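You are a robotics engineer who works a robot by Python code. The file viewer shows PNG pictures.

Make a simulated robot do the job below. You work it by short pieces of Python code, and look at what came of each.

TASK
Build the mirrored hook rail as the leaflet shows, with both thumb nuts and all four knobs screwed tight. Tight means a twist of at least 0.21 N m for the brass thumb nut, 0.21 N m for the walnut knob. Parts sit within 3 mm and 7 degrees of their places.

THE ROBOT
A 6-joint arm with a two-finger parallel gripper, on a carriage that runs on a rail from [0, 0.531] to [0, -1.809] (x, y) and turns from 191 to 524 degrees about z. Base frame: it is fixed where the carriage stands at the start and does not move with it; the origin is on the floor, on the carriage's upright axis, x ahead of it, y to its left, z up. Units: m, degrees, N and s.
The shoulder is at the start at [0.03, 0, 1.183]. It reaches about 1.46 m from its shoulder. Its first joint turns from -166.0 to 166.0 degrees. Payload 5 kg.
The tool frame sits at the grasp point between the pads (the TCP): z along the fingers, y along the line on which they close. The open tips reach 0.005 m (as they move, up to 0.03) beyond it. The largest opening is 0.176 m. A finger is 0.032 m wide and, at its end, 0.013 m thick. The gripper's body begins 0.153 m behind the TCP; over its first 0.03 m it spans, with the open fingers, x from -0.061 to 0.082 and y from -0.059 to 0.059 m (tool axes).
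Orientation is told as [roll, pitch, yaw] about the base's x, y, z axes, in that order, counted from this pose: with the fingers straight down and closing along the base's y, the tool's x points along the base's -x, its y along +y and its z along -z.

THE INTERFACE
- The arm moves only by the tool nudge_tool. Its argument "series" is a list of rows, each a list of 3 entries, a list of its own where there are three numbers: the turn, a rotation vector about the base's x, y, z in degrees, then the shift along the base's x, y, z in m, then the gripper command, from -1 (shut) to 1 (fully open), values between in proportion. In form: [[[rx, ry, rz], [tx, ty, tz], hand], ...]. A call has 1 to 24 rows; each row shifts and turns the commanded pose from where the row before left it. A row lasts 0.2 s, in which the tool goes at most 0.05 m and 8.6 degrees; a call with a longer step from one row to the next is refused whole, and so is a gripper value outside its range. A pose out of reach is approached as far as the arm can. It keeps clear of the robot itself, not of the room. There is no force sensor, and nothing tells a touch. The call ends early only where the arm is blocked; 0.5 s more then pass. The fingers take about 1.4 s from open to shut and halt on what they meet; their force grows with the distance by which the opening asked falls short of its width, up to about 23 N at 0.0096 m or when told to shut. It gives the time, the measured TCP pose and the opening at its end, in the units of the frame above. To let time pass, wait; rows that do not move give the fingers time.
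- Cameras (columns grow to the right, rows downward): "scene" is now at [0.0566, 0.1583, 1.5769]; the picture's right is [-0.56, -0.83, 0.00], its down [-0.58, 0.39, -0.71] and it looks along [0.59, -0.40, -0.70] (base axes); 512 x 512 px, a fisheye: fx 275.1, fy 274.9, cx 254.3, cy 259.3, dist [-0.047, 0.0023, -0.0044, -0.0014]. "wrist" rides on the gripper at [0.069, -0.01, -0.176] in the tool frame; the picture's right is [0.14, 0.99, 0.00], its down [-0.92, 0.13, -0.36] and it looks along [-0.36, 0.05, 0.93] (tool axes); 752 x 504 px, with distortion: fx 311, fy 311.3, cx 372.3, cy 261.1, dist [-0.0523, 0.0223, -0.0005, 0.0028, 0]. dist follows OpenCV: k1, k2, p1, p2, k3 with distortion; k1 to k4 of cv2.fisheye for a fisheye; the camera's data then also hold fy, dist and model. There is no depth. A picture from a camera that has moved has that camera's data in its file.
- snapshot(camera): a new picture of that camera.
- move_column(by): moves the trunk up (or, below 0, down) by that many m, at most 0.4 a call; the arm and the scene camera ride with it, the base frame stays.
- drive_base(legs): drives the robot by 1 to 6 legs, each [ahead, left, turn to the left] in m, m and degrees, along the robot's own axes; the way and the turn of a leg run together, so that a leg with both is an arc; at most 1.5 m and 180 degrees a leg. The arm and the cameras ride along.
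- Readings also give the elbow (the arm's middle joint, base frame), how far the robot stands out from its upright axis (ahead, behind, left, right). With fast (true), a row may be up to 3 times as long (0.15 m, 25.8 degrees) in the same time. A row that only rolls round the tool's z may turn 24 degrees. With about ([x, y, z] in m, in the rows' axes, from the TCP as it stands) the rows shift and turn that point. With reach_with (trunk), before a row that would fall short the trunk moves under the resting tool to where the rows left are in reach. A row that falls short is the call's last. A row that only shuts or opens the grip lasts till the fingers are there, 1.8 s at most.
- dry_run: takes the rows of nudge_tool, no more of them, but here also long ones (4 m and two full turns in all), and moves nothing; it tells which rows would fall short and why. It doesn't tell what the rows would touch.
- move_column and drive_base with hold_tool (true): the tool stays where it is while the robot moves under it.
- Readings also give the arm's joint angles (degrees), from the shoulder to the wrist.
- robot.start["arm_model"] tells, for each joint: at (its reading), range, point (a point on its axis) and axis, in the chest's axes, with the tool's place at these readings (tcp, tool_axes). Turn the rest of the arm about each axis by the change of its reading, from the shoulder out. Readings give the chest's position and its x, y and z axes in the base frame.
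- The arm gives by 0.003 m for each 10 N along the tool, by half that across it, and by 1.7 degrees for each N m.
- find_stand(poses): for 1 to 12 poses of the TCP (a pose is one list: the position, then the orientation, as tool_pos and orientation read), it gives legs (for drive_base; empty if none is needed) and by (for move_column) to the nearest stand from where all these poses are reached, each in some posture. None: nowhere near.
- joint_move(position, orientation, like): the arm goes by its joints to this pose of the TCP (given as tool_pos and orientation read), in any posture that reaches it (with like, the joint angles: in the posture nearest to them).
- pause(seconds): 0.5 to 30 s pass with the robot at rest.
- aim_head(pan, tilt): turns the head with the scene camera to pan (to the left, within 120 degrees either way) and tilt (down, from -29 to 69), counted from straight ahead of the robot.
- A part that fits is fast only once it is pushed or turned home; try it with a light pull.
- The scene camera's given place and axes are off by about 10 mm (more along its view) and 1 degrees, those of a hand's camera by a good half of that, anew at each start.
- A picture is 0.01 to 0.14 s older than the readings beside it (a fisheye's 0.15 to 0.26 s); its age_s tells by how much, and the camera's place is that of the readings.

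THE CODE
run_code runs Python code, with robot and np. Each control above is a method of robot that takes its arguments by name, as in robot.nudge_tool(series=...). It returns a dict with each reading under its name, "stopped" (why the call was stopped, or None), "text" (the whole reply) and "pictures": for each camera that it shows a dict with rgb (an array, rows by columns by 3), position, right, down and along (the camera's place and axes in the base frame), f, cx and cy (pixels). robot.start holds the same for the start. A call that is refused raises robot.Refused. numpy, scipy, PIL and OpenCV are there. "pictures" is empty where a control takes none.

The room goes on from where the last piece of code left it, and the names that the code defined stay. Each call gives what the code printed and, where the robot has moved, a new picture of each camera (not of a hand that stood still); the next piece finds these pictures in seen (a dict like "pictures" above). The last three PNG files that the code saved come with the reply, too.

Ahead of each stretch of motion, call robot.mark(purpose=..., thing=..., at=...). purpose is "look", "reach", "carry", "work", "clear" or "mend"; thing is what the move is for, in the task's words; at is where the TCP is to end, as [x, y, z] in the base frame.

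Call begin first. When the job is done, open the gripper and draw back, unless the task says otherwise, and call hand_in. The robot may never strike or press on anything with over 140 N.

Request:
begin()

```text
The code runs in /workdir/runs/start0.
time_s: 0.0
tool_pos: [0.0059, -0.7322, 1.1909]
orientation: [0.0, 0.0, 0.0]
grip_width: 0.1756
joint angles: [91.9, 25.4, 0.0, 98.8, 0.0, 55.8, -91.9]
elbow: [0.0171, -0.3177, 1.7521]
trunk travel left (down, up): [-0.15, 0.2]
robot x, y, heading: [-0.0018, 0.0012, -0.1]
stands out: [0.247, 0.247, 0.761, 2.039]
chest position: [0.0011, 0.0013, 1.1837]
chest axes: [[1.0, 0.0, 0.0], [0.0, 1.0, 0.0], [0.0, 0.0, 1.0]]
head pan, tilt: [-34.0, 44.7]
at 0 s; pictures: scene, wrist
```

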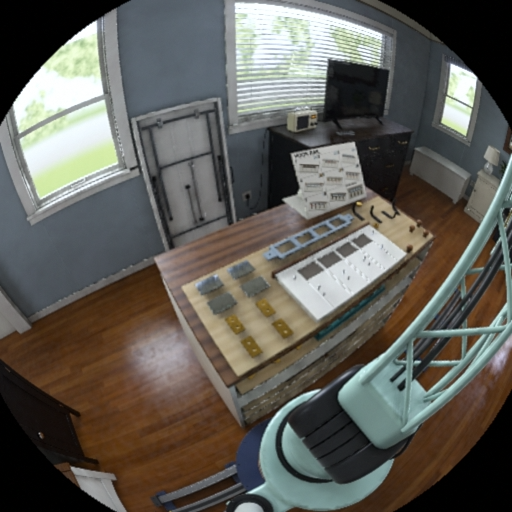

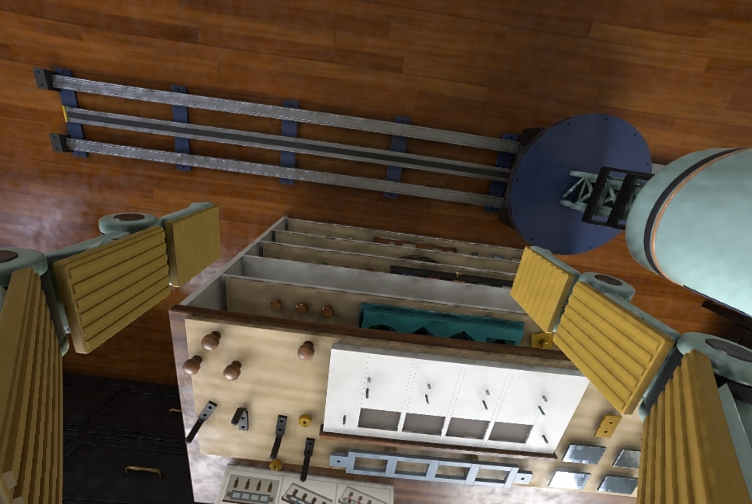

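```python
import numpy as np, cv2, json
from PIL import Image
s=robot.start
for k,v in s.items():
    if k not in('pictures',): print(k, v)
for c,p in s['pictures'].items():
    print(c,{k:v for k,v in p.items() if k!='rgb'})
im=s['pictures']['scene']['rgb']
Image.fromarray(im[120:380,170:450]).resize((1400,1300),Image.LANCZOS).save('a.png')
im=s['pictures']['wrist']['rgb']
Image.fromarray(im[280:504,160:660]).resize((1500,672),Image.LANCZOS).save('b.png')
print([m for m in dir(robot) if not m.startswith('_')])
```

```text
stopped None
text time_s: 0.0
tool_pos: [0.0059, -0.7322, 1.1909]
orientation: [0.0, 0.0, 0.0]
grip_width: 0.1756
joint angles: [91.9, 25.4, 0.0, 98.8, 0.0, 55.8, -91.9]
elbow: [0.0171, -0.3177, 1.7521]
trunk travel left (down, up): [-0.15, 0.2]
robot x, y, heading: [-0.0018, 0.0012, -0.1]
stands out: [0.247, 0.247, 0.761, 2.039]
chest position: [0.0011, 0.0013, 1.1837]
chest axes: [[1.0, 0.0, 0.0], [0.0, 1.0, 0.0], [0.0, 0.0, 1.0]]
head pan, tilt: [-34.0, 44.7]
time_s 0.0
tool_pos [0.0059, -0.7322, 1.1909]
orientation [0.0, 0.0, 0.0]
grip_width 0.1756
joint angles [91.9, 25.4, 0.0, 98.8, 0.0, 55.8, -91.9]
elbow [0.0171, -0.3177, 1.7521]
trunk travel left (down, up) [-0.15, 0.2]
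robot x, y, heading [-0.0018, 0.0012, -0.1]
stands out [0.247, 0.247, 0.761, 2.039]
chest position [0.0011, 0.0013, 1.1837]
chest axes [[1.0, 0.0, 0.0], [0.0, 1.0, 0.0], [0.0, 0.0, 1.0]]
head pan, tilt [-34.0, 44.7]
arm_model {'at': [91.89, 25.36, 0.0, 98.8, 0.0, 55.84, -91.89], 'range': [[-164.0, 164.0], [-84.0, 118.0], [0.0, 0.0], [2.0, 147.0], [-164.0, 164.0], [-115.0, 115.0], [-172.0, 172.0]], 'point': [[0.03, 0.0, -0.178], [0.03, 0.0, 0.0], [0.0272, -0.0834, 0.1761], [0.0195, -0.3187, 0.5677], [0.0145, -0.4684, 0.5205], [0.0058, -0.733, 0.3409], [0.0058, -0.733, 0.2709]], 'axis': [[0.0, 0.0, -1.0], [0.9995, -0.0331, 0.0], [0.0, 0.0, 0.0], [0.9995, -0.0331, 0.0], [-0.0273, -0.827, -0.5615], [0.9995, -0.033, 0.0], [0.0, 0.0, -1.0]], 'slides': [False, False, False, False, False, False, False], 'tcp': [0.0057, -0.733, 0.0079], 'tool_axes': [[-1.0, 0.0, 0.0], [0.0, 1.0, 0.0], [0.0, 0.0, -1.0]]}
scene {'position': array([0.0566, 0.1583, 1.5769]), 'right': array([-0.5594, -0.8289,  0.    ]), 'down': array([-0.5827,  0.3933, -0.7111]), 'along': array([ 0.5895, -0.3978, -0.703 ]), 'f': 275.1, 'cx': 254.3, 'cy': 259.3, 'fy': 274.9, 'dist': array([-0.047 ,  0.0023, -0.0044, -0.0014]), 'model': 'fisheye', 'age_s': 0.201}
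wrist {'position': array([-0.0644, -0.7425,  1.3674]), 'right': array([-1.383e-01,  9.904e-01,  4.000e-04]), 'down': array([0.9227, 0.1287, 0.3634]), 'along': array([ 0.3598,  0.0506, -0.9316]), 'f': 311.0, 'cx': 372.3, 'cy': 261.1, 'fy': 311.3, 'dist': array([-0.0523,  0.0223, -0.0005,  0.0028,  0.    ]), 'model': 'radial', 'age_s': 0.046}
['Refused', 'start']
at 0 s; pictures: a.png, b.png
```

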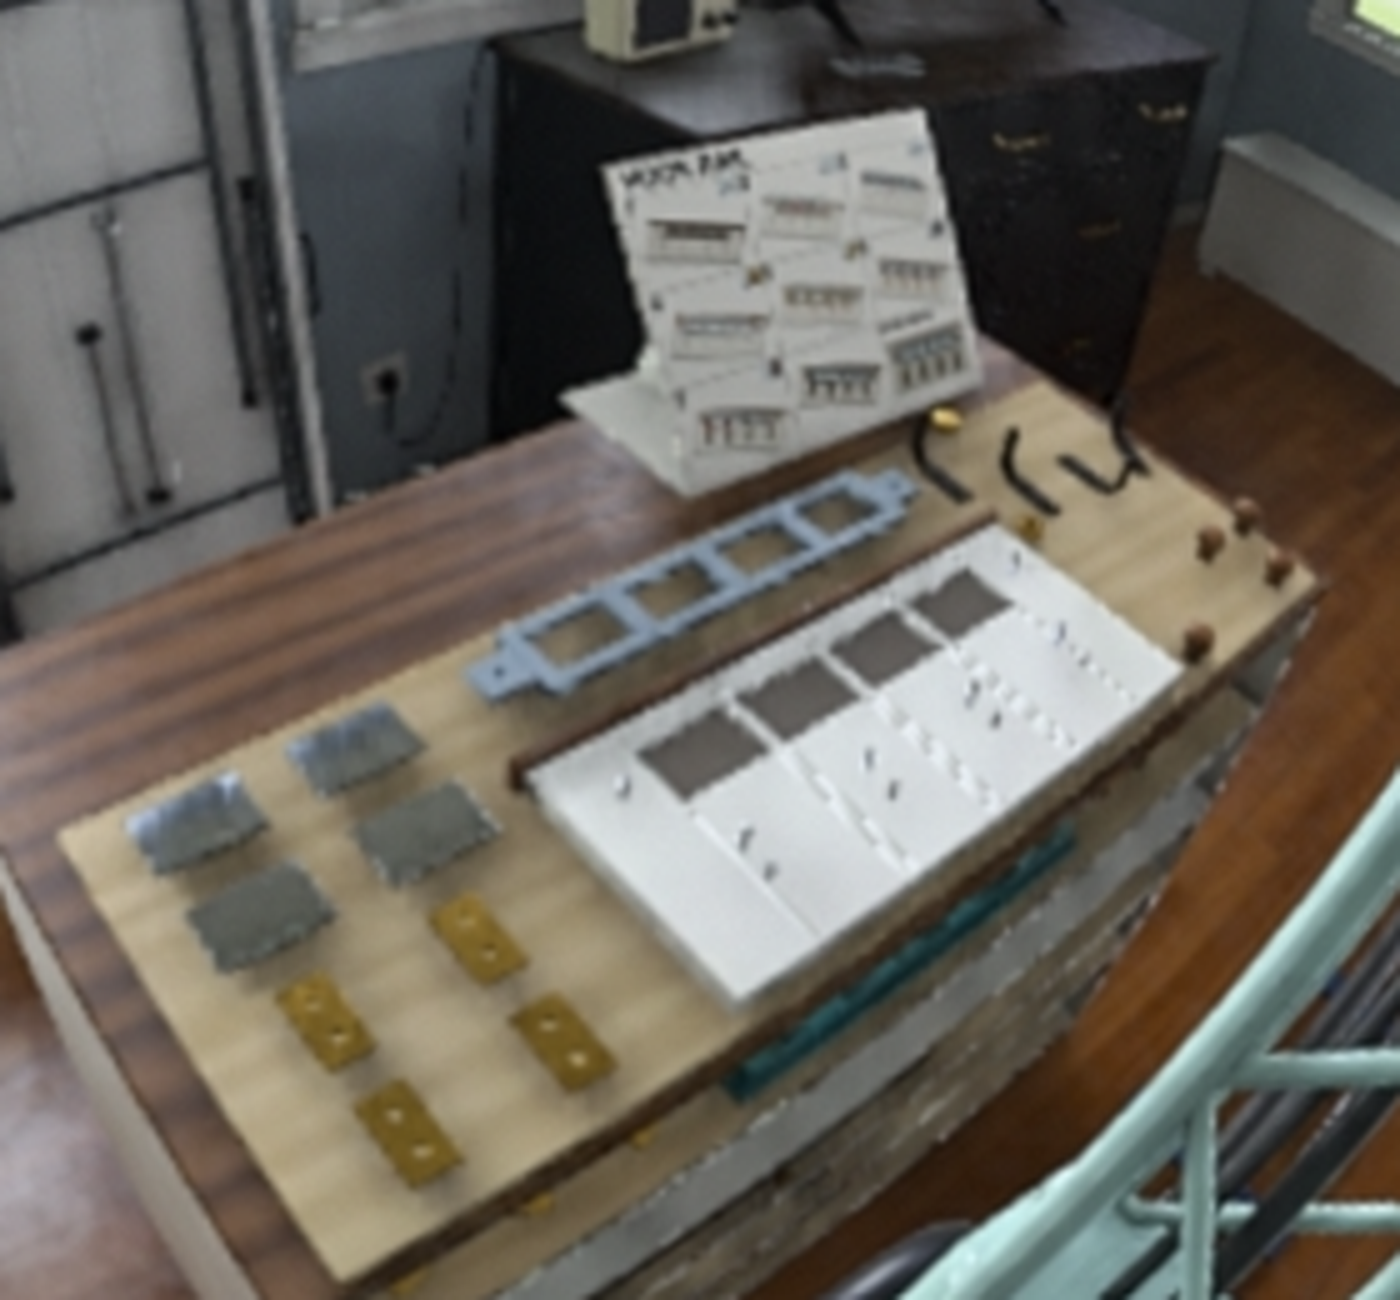

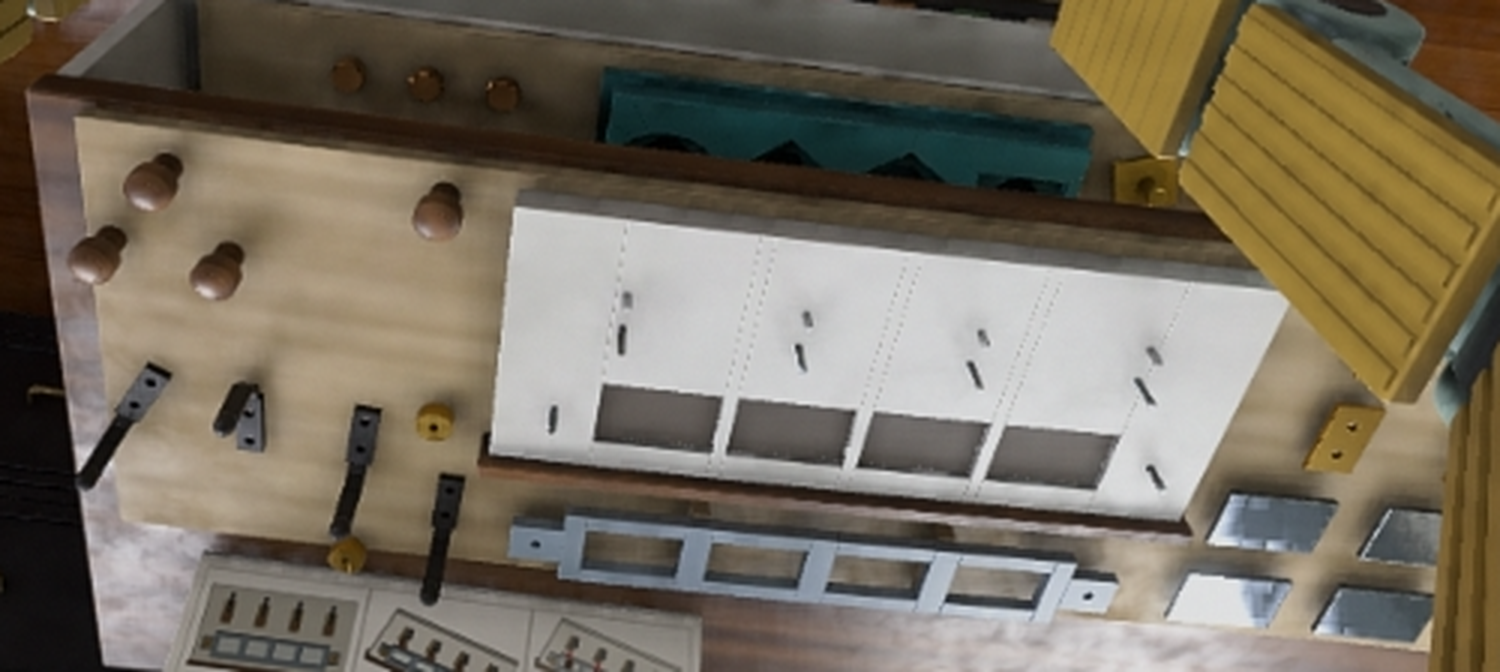

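```python
from scipy.spatial.transform import Rotation as Rot
from scipy.optimize import least_squares
def Kof(p): return np.array([[p['f'],0,p['cx']],[0,p.get('fy',p['f']),p['cy']],[0,0,1.]])
def Rcam(p):
    R=np.array([p['right'],p['down'],p['along']],float).T
    u,_,vt=np.linalg.svd(R); return u@vt
def ray(p,uv):
    uv=np.array(uv,float).reshape(-1,1,2)
    if p.get('model')=='fisheye':
        n=cv2.fisheye.undistortPoints(uv,Kof(p),np.array(p['dist'],float)).reshape(-1,2)
    else:
        n=cv2.undistortPointsIter(uv,Kof(p),np.array(p['dist'],float),None,None,(3,50,1e-10)).reshape(-1,2)
    d=np.c_[n,np.ones(len(n))]@Rcam(p).T
    return d/np.linalg.norm(d,axis=1,keepdims=True)
def proj(p,X):
    X=np.array(X,float).reshape(-1,3)
    c=(X-np.array(p['position']))@Rcam(p)
    if p.get('model')=='fisheye':
        uv,_=cv2.fisheye.projectPoints(c.reshape(-1,1,3),np.zeros(3),np.zeros(3),Kof(p),np.array(p['dist'],float))
    else:
        uv,_=cv2.projectPoints(c.reshape(-1,1,3),np.zeros(3),np.zeros(3),Kof(p),np.array(p['dist'],float))
    return uv.reshape(-1,2)
def onz(p,uv,z):
    d=ray(p,uv); o=np.array(p['position'])
    return o+d*((z-o[2])/d[:,2])[:,None]
def tri(obs):
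    A=np.zeros((3,3));b=np.zeros(3)
    for p,uv in obs:
        d=ray(p,uv)[0];M=np.eye(3)-np.outer(d,d);A+=M;b+=M@np.array(p['position'])
    X=np.linalg.solve(A,b)
    return X,[np.round(proj(p,X)[0]-np.array(uv),1) for p,uv in obs]
np.set_printoptions(precision=4,suppress=True,linewidth=150)
S0=s['pictures']['scene'];W0=s['pictures']['wrist']
def sa(x,y): return (170+(x+.5)/5-.5,120+(y+.5)/5-.5)
def wb(x,y): return (160+(x+.5)/3-.5,280+(y+.5)/3-.5)
pts={'board near -y':(sa(1183,668),wb(515,208)),'board far -y':(sa(1000,527),wb(491,452)),'board far +y':(sa(528,778),wb(1188,518)),
'frame hole+':(sa(497,672),wb(1089,596)),'frame hole-':(sa(897,486),wb(536,545)),'knob':(sa(1198,638),wb(438,215)),'mat corner':(sa(1315,575),wb(76,118)),'mat c2':(sa(1040,383),wb(122,518)),'nut':(sa(945,420),wb(346,555)),'nut2':(sa(1030,528),wb(434,424))}
for k,(a,b) in pts.items(): print(k,*tri([(S0,a),(W0,b)]))
```

```text
board near -y [ 0.3076 -0.7687  0.8904] [array([0.2, 0.6]), array([-0.5,  1.4])]
board far -y [ 0.52   -0.7679  0.8929] [array([0.1, 0.8]), array([-0.6,  1.7])]
board far +y [ 0.5265 -0.2445  0.8884] [array([0.3, 1.2]), array([-0.2,  1.9])]
frame hole+ [ 0.6231 -0.2891  0.8872] [array([0.2, 1. ]), array([-0.2,  1.8])]
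frame hole- [ 0.6127 -0.7272  0.8935] [array([0.1, 0.8]), array([-0.6,  1.7])]
knob [ 0.3194 -0.8161  0.8913] [array([0.2, 0.6]), array([-0.6,  1.5])]
mat corner [ 0.2921 -1.0484  0.8795] [array([0.2, 0.9]), array([-1.3,  2.3])]
mat c2 [ 0.6653 -1.0526  0.8758] [array([0.1, 1.3]), array([-2. ,  3.3])]
nut [ 0.6671 -0.8738  0.8829] [array([0.1, 1.3]), array([-1.3,  3. ])]
nut2 [ 0.5115 -0.811   0.8813] [array([0.1, 0.6]), array([-0.5,  1.3])]
at 0 s; pictures: none, as the robot has not moved
```

```python
bl,_=tri([(S0,sa(690,495)),(W0,wb(700,618))]);br,_2=tri([(S0,sa(985,385)),(W0,wb(205,556))])
print(bl,_,br,_2)
for uv,b in((sa(603,165),bl),(sa(922,110),br)):
    d=ray(S0,uv)[0];o=S0['position'];e=(br-bl)/np.linalg.norm(br-bl)
    t=((b-o)@e)/(d@e);print(o+t*d)
for nm,uv in dict(m1=(355,745),m2=(198,825),m3=(425,835),m4=(260,915),p1=(478,938),p2=(325,1020),p3=(563,1042),p4=(408,1132)).items():
    print(nm,onz(S0,sa(*uv),0.885))
AM=s['arm_model']
def fk(q):
    T=np.eye(4)
    for i in range(7):
        a=np.array(AM['axis'][i],float)
        if np.linalg.norm(a)<.5: continue
        a/=np.linalg.norm(a);R=Rot.from_rotvec(a*np.radians(q[i]-AM['at'][i])).as_matrix();p=np.array(AM['point'][i])
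        M=np.eye(4);M[:3,:3]=R;M[:3,3]=p-R@p;T=T@M
    M=np.eye(4);M[:3,:3]=np.array(AM['tool_axes']).T;M[:3,3]=AM['tcp']
    return T@M
R0=np.diag([-1.,1,-1])
def Rof(o): return Rot.from_euler('xyz',o,degrees=True).as_matrix()@R0
def oof(R): return Rot.from_matrix(R@R0.T).as_euler('xyz',degrees=True)
def ik(pos,R,chest,q0=None):
    idx=[0,1,3,4,5,6]
    q=np.array(AM['at'] if q0 is None else q0,float)
    def f(x):
        qq=q.copy();qq[idx]=x;T=fk(qq)
        return np.r_[T[:3,3]+chest-pos,0.3*Rot.from_matrix(T[:3,:3]@R.T).as_rotvec()]
    r=least_squares(f,q[idx]);q[idx]=r.x
    return q,np.linalg.norm(r.fun)
for by in (0,-0.3,-0.5):
  print('base',by)
  for P in ([.35,-.03,.88],[.62,-.03,.88],[.37,-.36,.9],[.37,-.47,.9],[.37,-.67,.9],[.62,-.5,.9],[.67,-.87,.88],[.6,-1.03,.88],[.32,-.82,.9]):
    q,e=ik(np.array(P),R0,np.array([0,by,1.1837]));print(P,np.round(q),round(e,3))
```

```text
[ 0.7295 -0.5817  0.863 ] [array([0.1, 1.2]), array([-0.6,  2.4])] [ 0.6972 -0.9882  0.8751] [array([0., 1.]), array([-1.4,  2.6])]
[ 0.8852 -0.5861  1.1283]
[ 0.8495 -0.9924  1.1385]
m1 [[ 0.6253 -0.1682  0.885 ]]
m2 [[ 0.6214 -0.0426  0.885 ]]
m3 [[ 0.5311 -0.1631  0.885 ]]
m4 [[ 0.5342 -0.0407  0.885 ]]
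p1 [[ 0.4443 -0.1438  0.885 ]]
p2 [[ 0.4456 -0.0342  0.885 ]]
p3 [[ 0.3544 -0.141   0.885 ]]
p4 [[ 0.3559 -0.0332  0.885 ]]
base 0
[0.35, -0.03, 0.88] [ 185.  -45.    0.  217.   -0.    8. -185.] 0.0
[0.62, -0.03, 0.88] [  3.  39.   0. 128.  -0.  13.  -3.] 0.0
[0.37, -0.36, 0.9] [ 47.  34.   0. 140.  -0.   6. -47.] 0.0
[0.37, -0.47, 0.9] [ 54.  37.   0. 129.  -0.  14. -54.] 0.0
[0.37, -0.67, 0.9] [ 63.  44.   0. 107.  -0.  29. -63.] 0.0
[0.62, -0.5, 0.9] [ 40.  45.   0. 104.  -0.  31. -40.] 0.0
[0.67, -0.87, 0.88] [ 54.  71.   0.  42.   0.  67. -54.] 0.0
[0.6, -1.03, 0.88] [ 61.  85.   0.   9.   0.  81. -61.] 0.036
[0.32, -0.82, 0.9] [ 71.  51.   0.  89.  -0.  40. -71.] 0.0
base -0.3
[0.35, -0.03, 0.88] [ 140.  -44.    0.  229.    0.   -6. -140.] 0.0
[0.62, -0.03, 0.88] [ 155.  -49.    0.  258.    0.  -29. -155.] 0.0
[0.37, -0.36, 0.9] [ 10.  33.   0. 158.   0. -11. -10.] 0.0
[0.37, -0.47, 0.9] [ 27.  33.   0. 154.   0.  -7. -27.] 0.0
[0.37, -0.67, 0.9] [ 47.  34.   0. 139.  -0.   7. -47.] 0.0
[0.62, -0.5, 0.9] [ 19.  38.   0. 124.  -0.  18. -19.] 0.0
[0.67, -0.87, 0.88] [ 42.  51.   0.  91.  -0.  38. -42.] 0.0
[0.6, -1.03, 0.88] [ 52.  56.   0.  79.  -0.  45. -52.] 0.0
[0.32, -0.82, 0.9] [ 61.  37.   0. 128.  -0.  15. -61.] 0.0
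base -0.5
[0.35, -0.03, 0.88] [ 124.  -46.    0.  248.  180.   22. -304.] 0.0
[0.62, -0.03, 0.88] [ 141.  -53.    0.  272. -180.   39.   39.] 0.0
[0.37, -0.36, 0.9] [ 158.  -41.    0.  224.    0.   -3. -158.] 0.0
[0.37, -0.47, 0.9] [ 175.  -41.    0.  220.   -0.    1. -175.] 0.0
[0.37, -0.67, 0.9] [ 27.  33.   0. 154.   0.  -7. -27.] 0.0
[0.62, -0.5, 0.9] [  0.  37.   0. 128.  -0.  15.   0.] 0.0
[0.67, -0.87, 0.88] [ 30.  45.   0. 109.  -0.  27. -30.] 0.0
[0.6, -1.03, 0.88] [ 43.  47.   0. 103.  -0.  30. -43.] 0.0
[0.32, -0.82, 0.9] [ 48.  33.   0. 148.   0.  -1. -48.] 0.0
at 0 s; pictures: none, as the robot has not moved
```

```python
import pickle
class St: pass
G=St(); G.p=np.array(s['tool_pos'],float); G.R=Rof(s['orientation']); G.h=1.0; G.last=s; G.pics=[]
def hw(w): return float(np.clip(w/0.176*2-1,-1,1))
def note(r,show=True):
    G.last=r
    if r.get('pictures'):
        for c,p in r['pictures'].items():
            p=dict(p);p['cam']=c;p['tp']=np.array(r['tool_pos']);p['tR']=Rof(r['orientation']);p['cp']=G.p.copy();p['cR']=G.R.copy();p['grip']=r['grip_width'];p['t']=r['time_s']
            G.pics.append(p)
            if c=='wrist': G.W=p;G.wi=len(G.pics)-1
            else: G.S=p;G.si=len(G.pics)-1
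    if show:
        e=np.array(r['tool_pos'])-G.p; er=np.degrees(Rot.from_matrix(Rof(r['orientation'])@G.R.T).as_rotvec())
        print('t',r['time_s'],'pos',r['tool_pos'],'ori',r['orientation'],'grip',r['grip_width'],'| err mm',np.round(e*1000,1),'deg',np.round(er,2),'q',r['joint angles'],'stopped',r['stopped'],'wi',getattr(G,'wi',None))
    return r
def send(poses,show=True,**kw):
    # poses: list of (p,R,hand)
    r=None
    for i in range(0,len(poses),24):
        rows=[];p,R=G.p,G.R
        for (p2,R2,h) in poses[i:i+24]:
            rows.append([np.degrees(Rot.from_matrix(R2@R.T).as_rotvec()).tolist(),(p2-p).tolist(),float(h)]);p,R=p2,R2
        r=robot.nudge_tool(series=rows,**kw)
        G.p,G.R,G.h=np.array(p),R,h
        note(r,show)
        if r['stopped']:
            print(r['text']);G.p=np.array(r['tool_pos']);G.R=Rof(r['orientation']);break
    return r
def plan(wps,v=0.046,w=8.0,blend=0.04,ease=True,p0=None,R0_=None,h0=None):
    # wps: list of (p,R or None,hand or None); rounded corners, eased speed
    P=[G.p if p0 is None else p0];Rs=[G.R if R0_ is None else R0_];H=[G.h if h0 is None else h0]
    for a in wps:
        P.append(np.array(a[0],float));Rs.append(a[1] if len(a)>1 and a[1] is not None else Rs[-1]);H.append(a[2] if len(a)>2 and a[2] is not None else H[-1])
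    n=len(P)-1
    def at(u):
        i=min(int(u),n-1);f=u-i
        return P[i]+f*(P[i+1]-P[i]),Rot.from_rotvec(f*Rot.from_matrix(Rs[i+1]@Rs[i].T).as_rotvec()).as_matrix()@Rs[i],H[i]+f*(H[i+1]-H[i])
    L=[np.linalg.norm(P[i+1]-P[i]) for i in range(n)]
    us=np.linspace(0,n,120*n+1);D=[list(at(u)) for u in us]
    for k in range(1,n):
        if min(L[k-1],L[k])<1e-6 or blend<=0: continue
        fa=min(blend/L[k-1],.5);fb=min(blend/L[k],.5);A=at(k-fa)[0];B=at(k+fb)[0]
        for j,u in enumerate(us):
            if k-fa<=u<=k+fb:
                t=.5*(u-k+fa)/fa if u<k else .5+.5*(u-k)/fb
                D[j][0]=(1-t)**2*A+2*t*(1-t)*P[k]+t*t*B
    c=[0]
    for j in range(1,len(D)):
        c.append(c[-1]+max(np.linalg.norm(D[j][0]-D[j-1][0])/v,np.degrees(Rot.from_matrix(D[j][1]@D[j-1][1].T).magnitude())/w,1e-9))
    T=c[-1]
    if ease and T>1.5:
        N=int(np.ceil(T+1.0));wt=np.ones(N);wt[0]=wt[-1]=.5
    else:
        N=max(1,int(np.ceil(T)));wt=np.ones(N)
    cs=np.cumsum(wt)/wt.sum()*T;out=[]
    Pd=np.array([d[0] for d in D])
    for x in cs:
        u=np.interp(x,c,us);_,R,h=at(u)
        out.append((np.array([np.interp(x,c,Pd[:,k]) for k in range(3)]),R,h))
    return out
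def go(*wps,show=True,**kw): return send(plan(list(wps),**kw),show)
def Y(y,pitch=0,roll=0): return Rof([roll,pitch,y])
def crop(p,x0,y0,x1,y1,k,name,rot=False):
    im=Image.fromarray(p['rgb'][y0:y1,x0:x1]).resize((int((x1-x0)*k),int((y1-y0)*k)),Image.LANCZOS)
    if rot: im=im.rotate(180)
    im.save(name)
robot.mark(purpose='look',thing='leaflet',at=[0.74,-0.783,1.12])
r=go(([0.46,-0.78,1.12],Y(0,-12)))
crop(G.W,0,0,752,504,2,'a.png',True)
```

```text
t 2.9 pos [0.4639, -0.7805, 1.1214] ori [0.2, -11.3, 0.0] grip 0.1756 | err mm [ 3.9 -0.5  1.4] deg [0.2  0.7  0.04] q [64.9, 38.7, 0.0, 83.6, 12.9, 53.7, -72.1] stopped None wi None
Traceback (most recent call last):
  File "code4", line 71, in <module>
    crop(G.W,0,0,752,504,2,'a.png',True)
         ^^^
AttributeError: 'St' object has no attribute 'W'
at 3 s; pictures: scene, wrist
```

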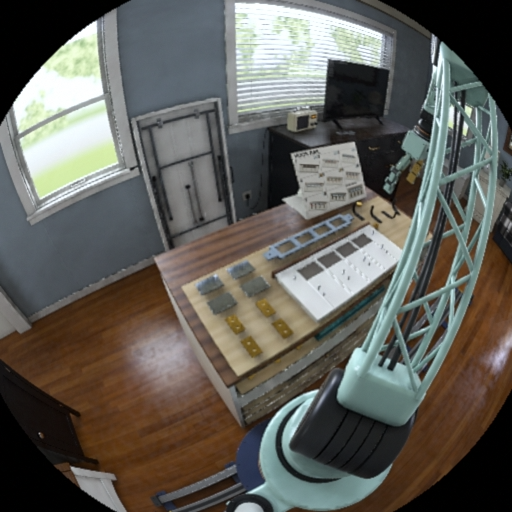

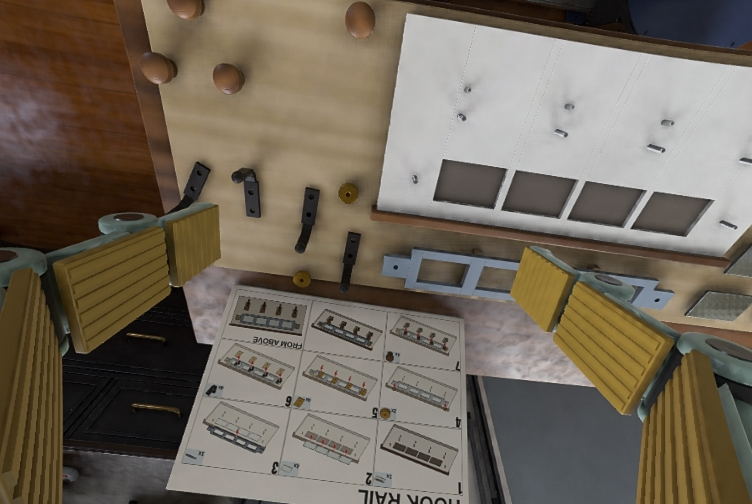

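```python
print(G.last['text'])
def snap(cam='wrist',show=False):
    r=robot.snapshot(camera=cam)
    if 'tool_pos' not in r:
        r2=dict(G.last);r2['pictures']=r['pictures'];r=r2
    note(r,show);return G.W if cam=='wrist' else G.S
r=robot.snapshot(camera='wrist');print(r['text'],r.keys())
W1=snap(show=True)
print({k:v for k,v in W1.items() if k!='rgb'})
crop(G.W,150,270,490,504,4,'a.png',True)
crop(G.W,120,0,752,320,2.4,'b.png')
```

```text
time_s: 2.9
tool_pos: [0.4639, -0.7805, 1.1214]
orientation: [0.2, -11.3, 0.0]
grip_width: 0.1756
joint angles: [64.9, 38.7, 0.0, 83.6, 12.9, 53.7, -72.1]
elbow: [0.217, -0.3983, 1.6593]
joints allow a turn about the tool's z of: [240.0, -100.0]
trunk travel left (down, up): [-0.15, 0.2]
robot x, y, heading: [-0.0018, 0.0012, -0.1]
stands out: [0.489, 0.247, 0.761, 2.039]
chest position: [0.001, 0.0014, 1.1837]
chest axes: [[1.0, -0.0001, 0.0001], [0.0001, 1.0, 0.0], [-0.0001, 0.0, 1.0]]
head pan, tilt: [-34.0, 44.7]
taken dict_keys(['stopped', 'text', 'taken', 'pictures'])
t 2.9 pos [0.4639, -0.7805, 1.1214] ori [0.2, -11.3, 0.0] grip 0.1756 | err mm [ 3.9 -0.5  1.4] deg [0.2  0.7  0.04] q [64.9, 38.7, 0.0, 83.6, 12.9, 53.7, -72.1] stopped None wi 0
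{'position': array([ 0.3584, -0.7889,  1.2795]), 'right': array([-0.1363,  0.9904, -0.024 ]), 'down': array([0.833 , 0.1276, 0.5384]), 'along': array([ 0.5362,  0.0534, -0.8424]), 'f': 311.0, 'cx': 372.3, 'cy': 261.1, 'fy': 311.3, 'dist': array([-0.0523,  0.0223, -0.0005,  0.0028,  0.    ]), 'model': 'radial', 'age_s': 0.015, 'cam': 'wrist', 'tp': array([ 0.4639, -0.7805,  1.1214]), 'tR': array([[-0.9806, -0.0007,  0.1959],
       [ 0.    ,  1.    ,  0.0035],
       [-0.1959,  0.0034, -0.9806]]), 'cp': array([ 0.46, -0.78,  1.12]), 'cR': array([[-0.9781,  0.    ,  0.2079],
       [ 0.    ,  1.    ,  0.    ],
       [-0.2079,  0.    , -0.9781]]), 'grip': 0.1756, 't': 2.9}
at 3 s; pictures: a.png, b.png
```

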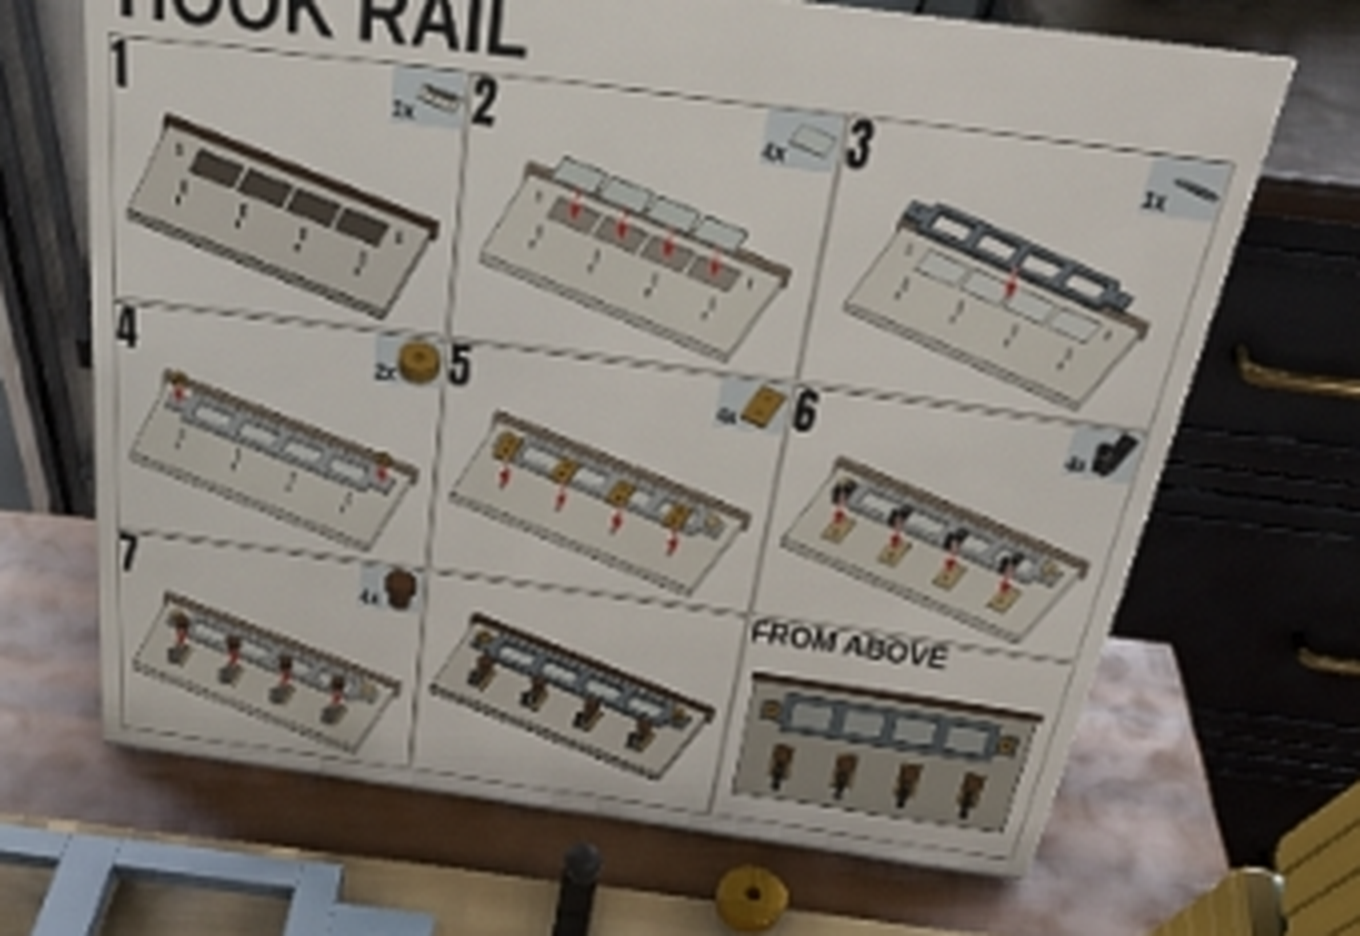

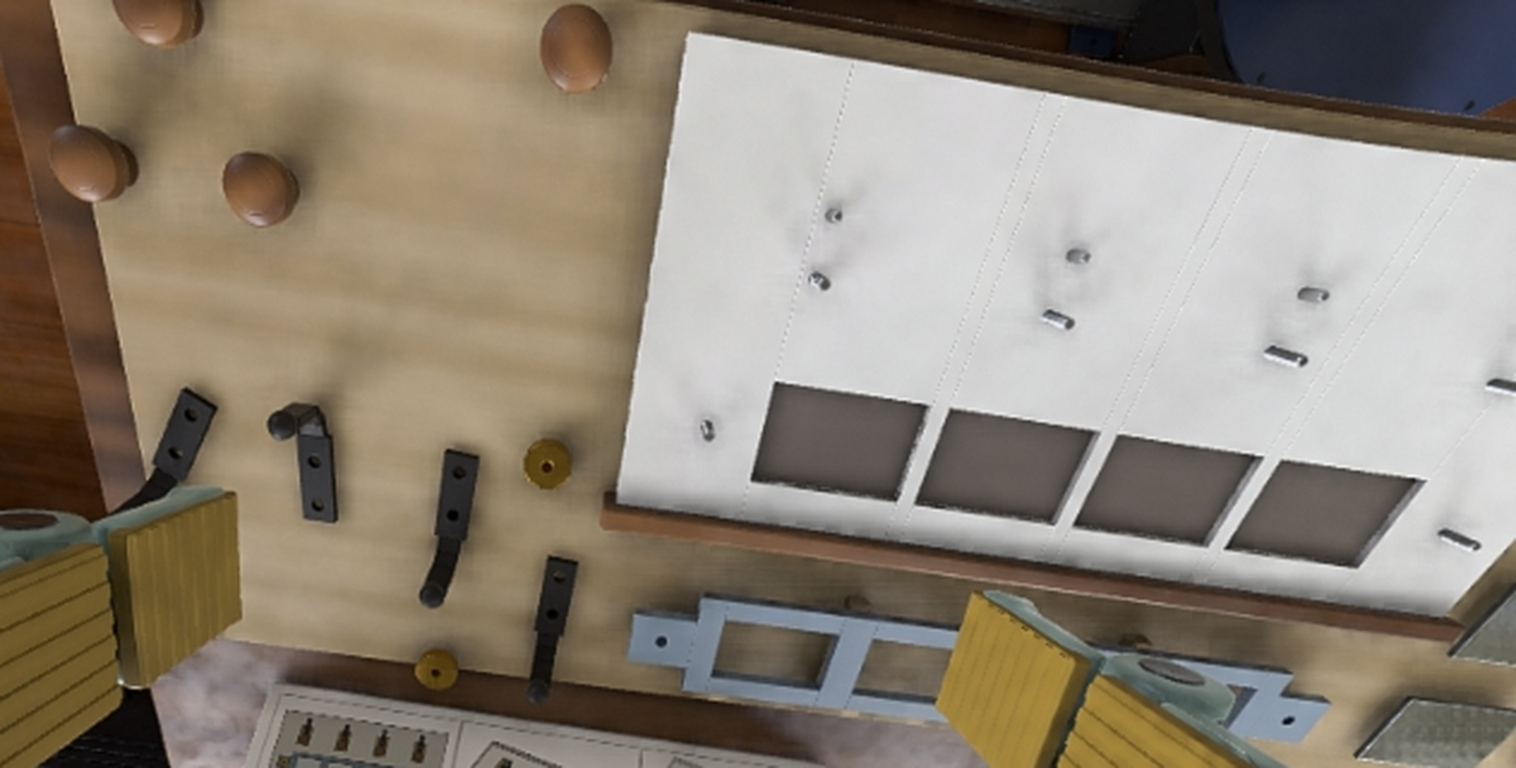

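```python
def ra(x,y): return (490-(x+.5)/4-.5,504-(y+.5)/4-.5)
for nm,a,b in (('bl',sa(690,495),ra(105,740)),('br',sa(985,385),ra(1022,875)),('tr',sa(922,110),ra(1297,58))):
    print(nm,*tri([(S0,a),(W1,b)]))
tgt=np.array([0.72,-0.79,1.075]);R=Y(0,-38)
print(ik(tgt,R,np.array([0,0,1.1837])))
```

```text
bl [ 0.7275 -0.5828  0.8634] [array([0.6, 1.3]), array([-0.1,  3.5])]
br [ 0.6937 -0.9821  0.8829] [array([0.2, 0.4]), array([-0.2,  1.5])]
tr [ 0.8544 -1.0007  1.1255] [array([-0.2,  1.7]), array([-5.4,  8.9])]
(array([ 58.445 ,  48.9444,   0.    ,  76.9075,  49.3785,  43.7248, -92.1844]), np.float64(5.853095130848382e-07))
at 3 s; pictures: none, as the robot has not moved
```

```python
r=go(([0.735,-0.80,1.06],Y(0,-38)))
W2=snap()
crop(G.W,100,0,660,400,2.7,'a.png',True)
```

```text
t 5.0 pos [0.7351, -0.7983, 1.0608] ori [0.3, -37.5, -0.1] grip 0.1756 | err mm [0.1 1.7 0.8] deg [0.24 0.5  0.08] q [57.8, 51.1, 0.0, 73.7, 47.8, 44.2, -89.9] stopped None wi 0
at 5 s; pictures: scene, wrist, a.png
```

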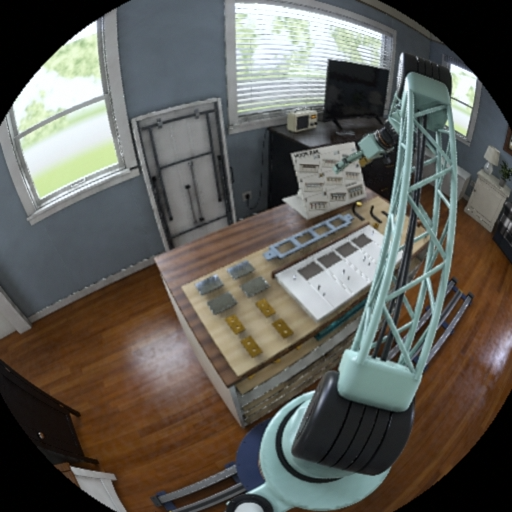

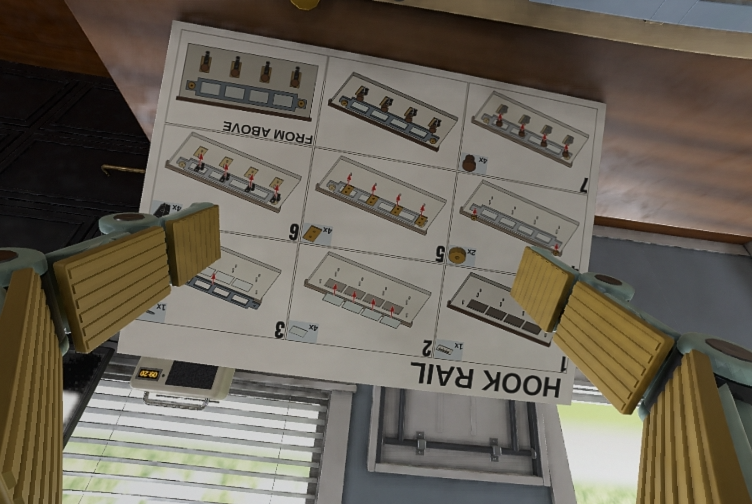

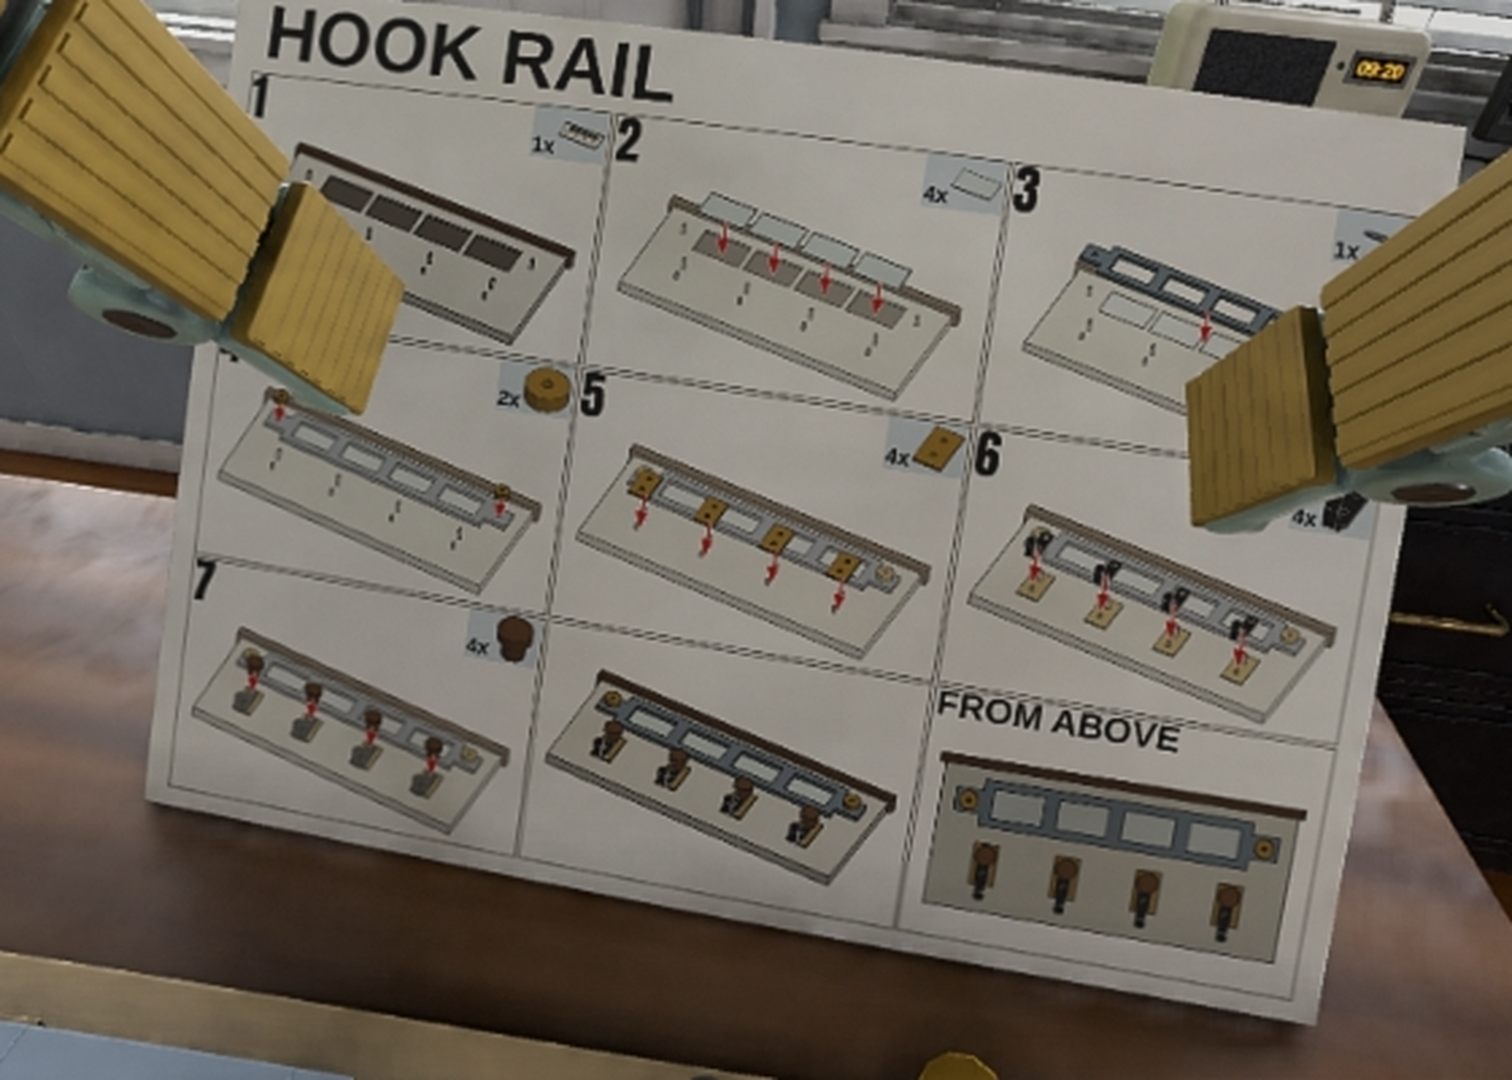

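```python
acc=[snap()['rgb'].astype(float) for i in range(4)]
print([np.abs(a-acc[0]).mean() for a in acc])
m=dict(W2);m['rgb']=np.mean(acc,0).astype(np.uint8)
crop(m,160,35,470,165,5,'a.png',True)
crop(m,145,120,470,260,5,'b.png',True)
crop(W1,130,140,380,300,6,'c.png')
```

```text
[np.float64(0.0), np.float64(7.480789323708207), np.float64(8.485855179837893), np.float64(9.15613126899696)]
at 5 s; pictures: a.png, b.png, c.png
```

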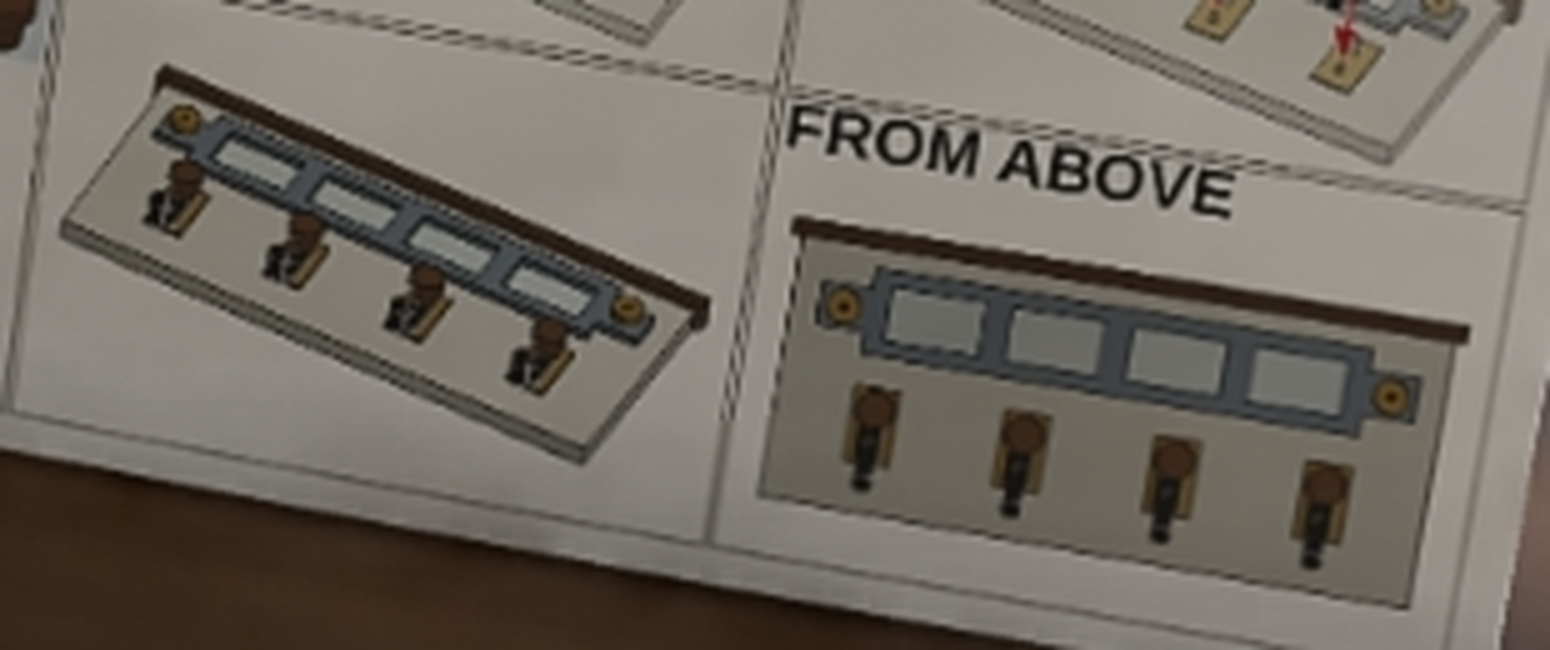

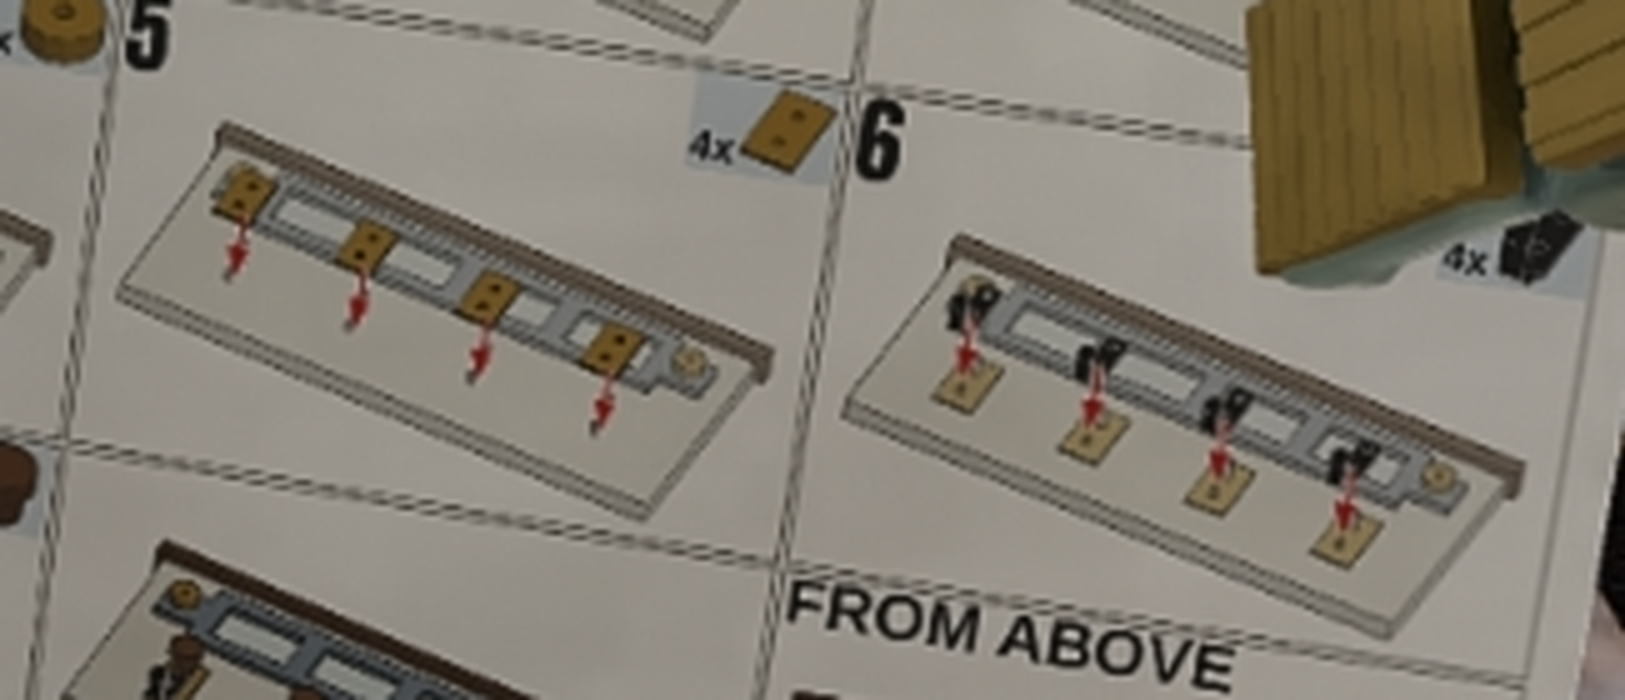

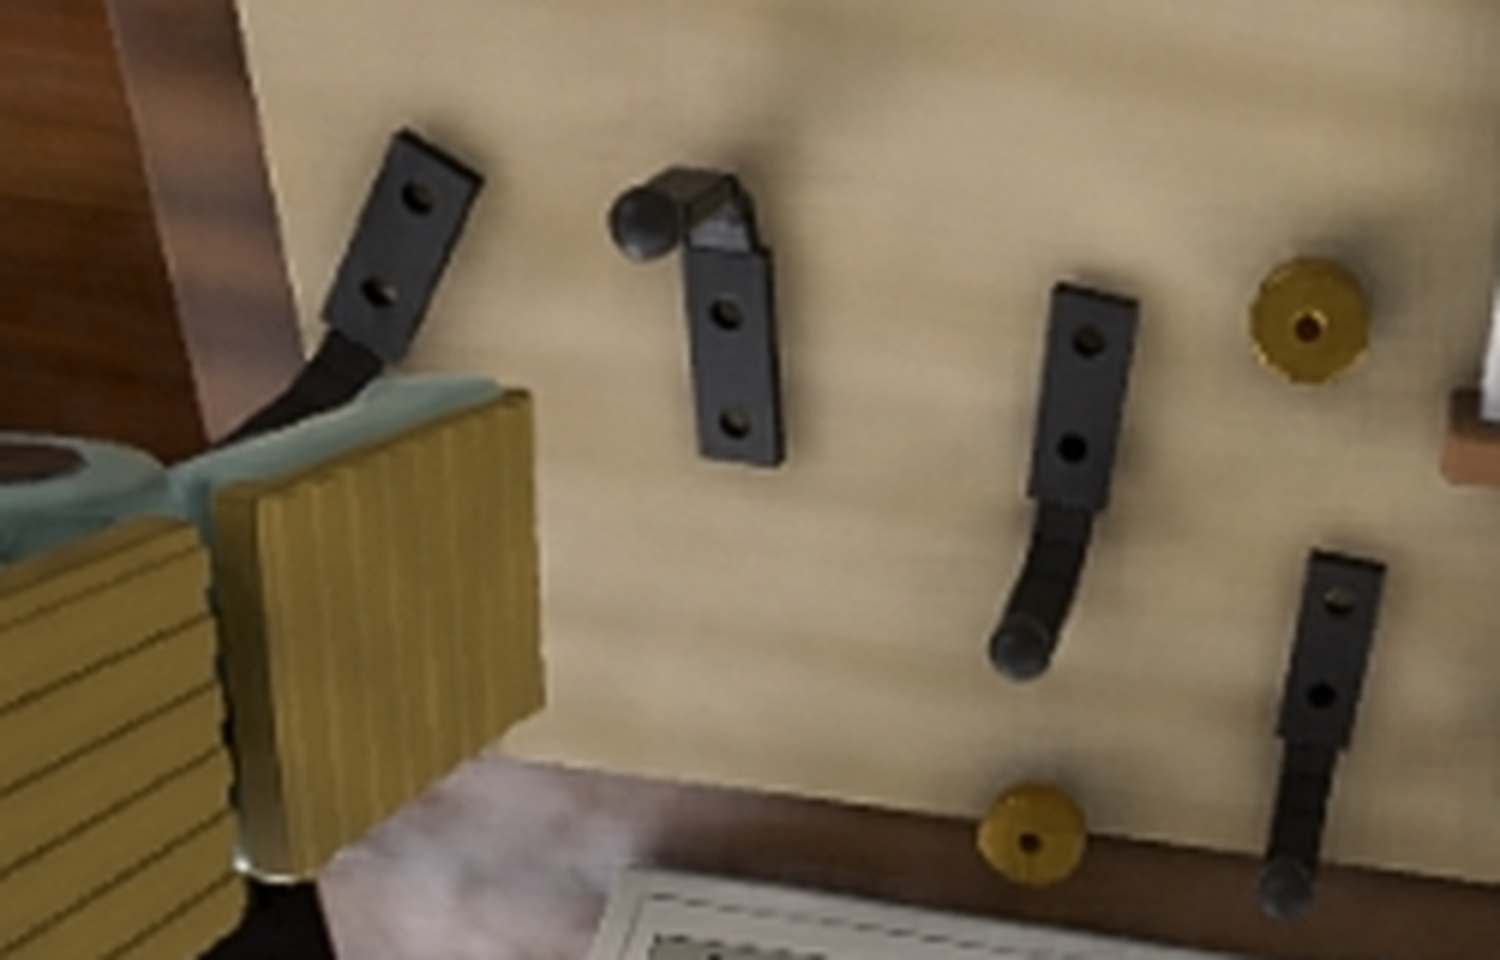

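```python
robot.mark(purpose='reach',thing='first mirror',at=[0.531,-0.163,0.90])
r=go(([0.49,-0.62,1.0],Y(0),hw(0.14)))
W3=snap();crop(W3,0,0,752,504,2,'a.png')
r=go(([0.50,-0.36,0.99],Y(0),hw(0.105)))
W4=snap();crop(W4,0,0,752,504,2,'b.png')
```

```text
t 7.0 pos [0.489, -0.62, 0.9986] ori [-0.4, -0.9, -0.2] grip 0.1399 | err mm [-1.   0.  -1.4] deg [-0.4 -0.9 -0.2] q [53.7, 37.9, 0.0, 102.9, 0.6, 38.4, -54.0] stopped None wi 5
t 9.1 pos [0.4995, -0.3636, 0.9904] ori [-0.2, -0.1, 0.1] grip 0.1051 | err mm [-0.5 -3.6  0.4] deg [-0.2 -0.1  0.1] q [37.8, 28.7, 0.0, 126.2, -0.1, 24.8, -37.7] stopped None wi 6
at 9 s; pictures: scene, wrist, a.png, b.png
```

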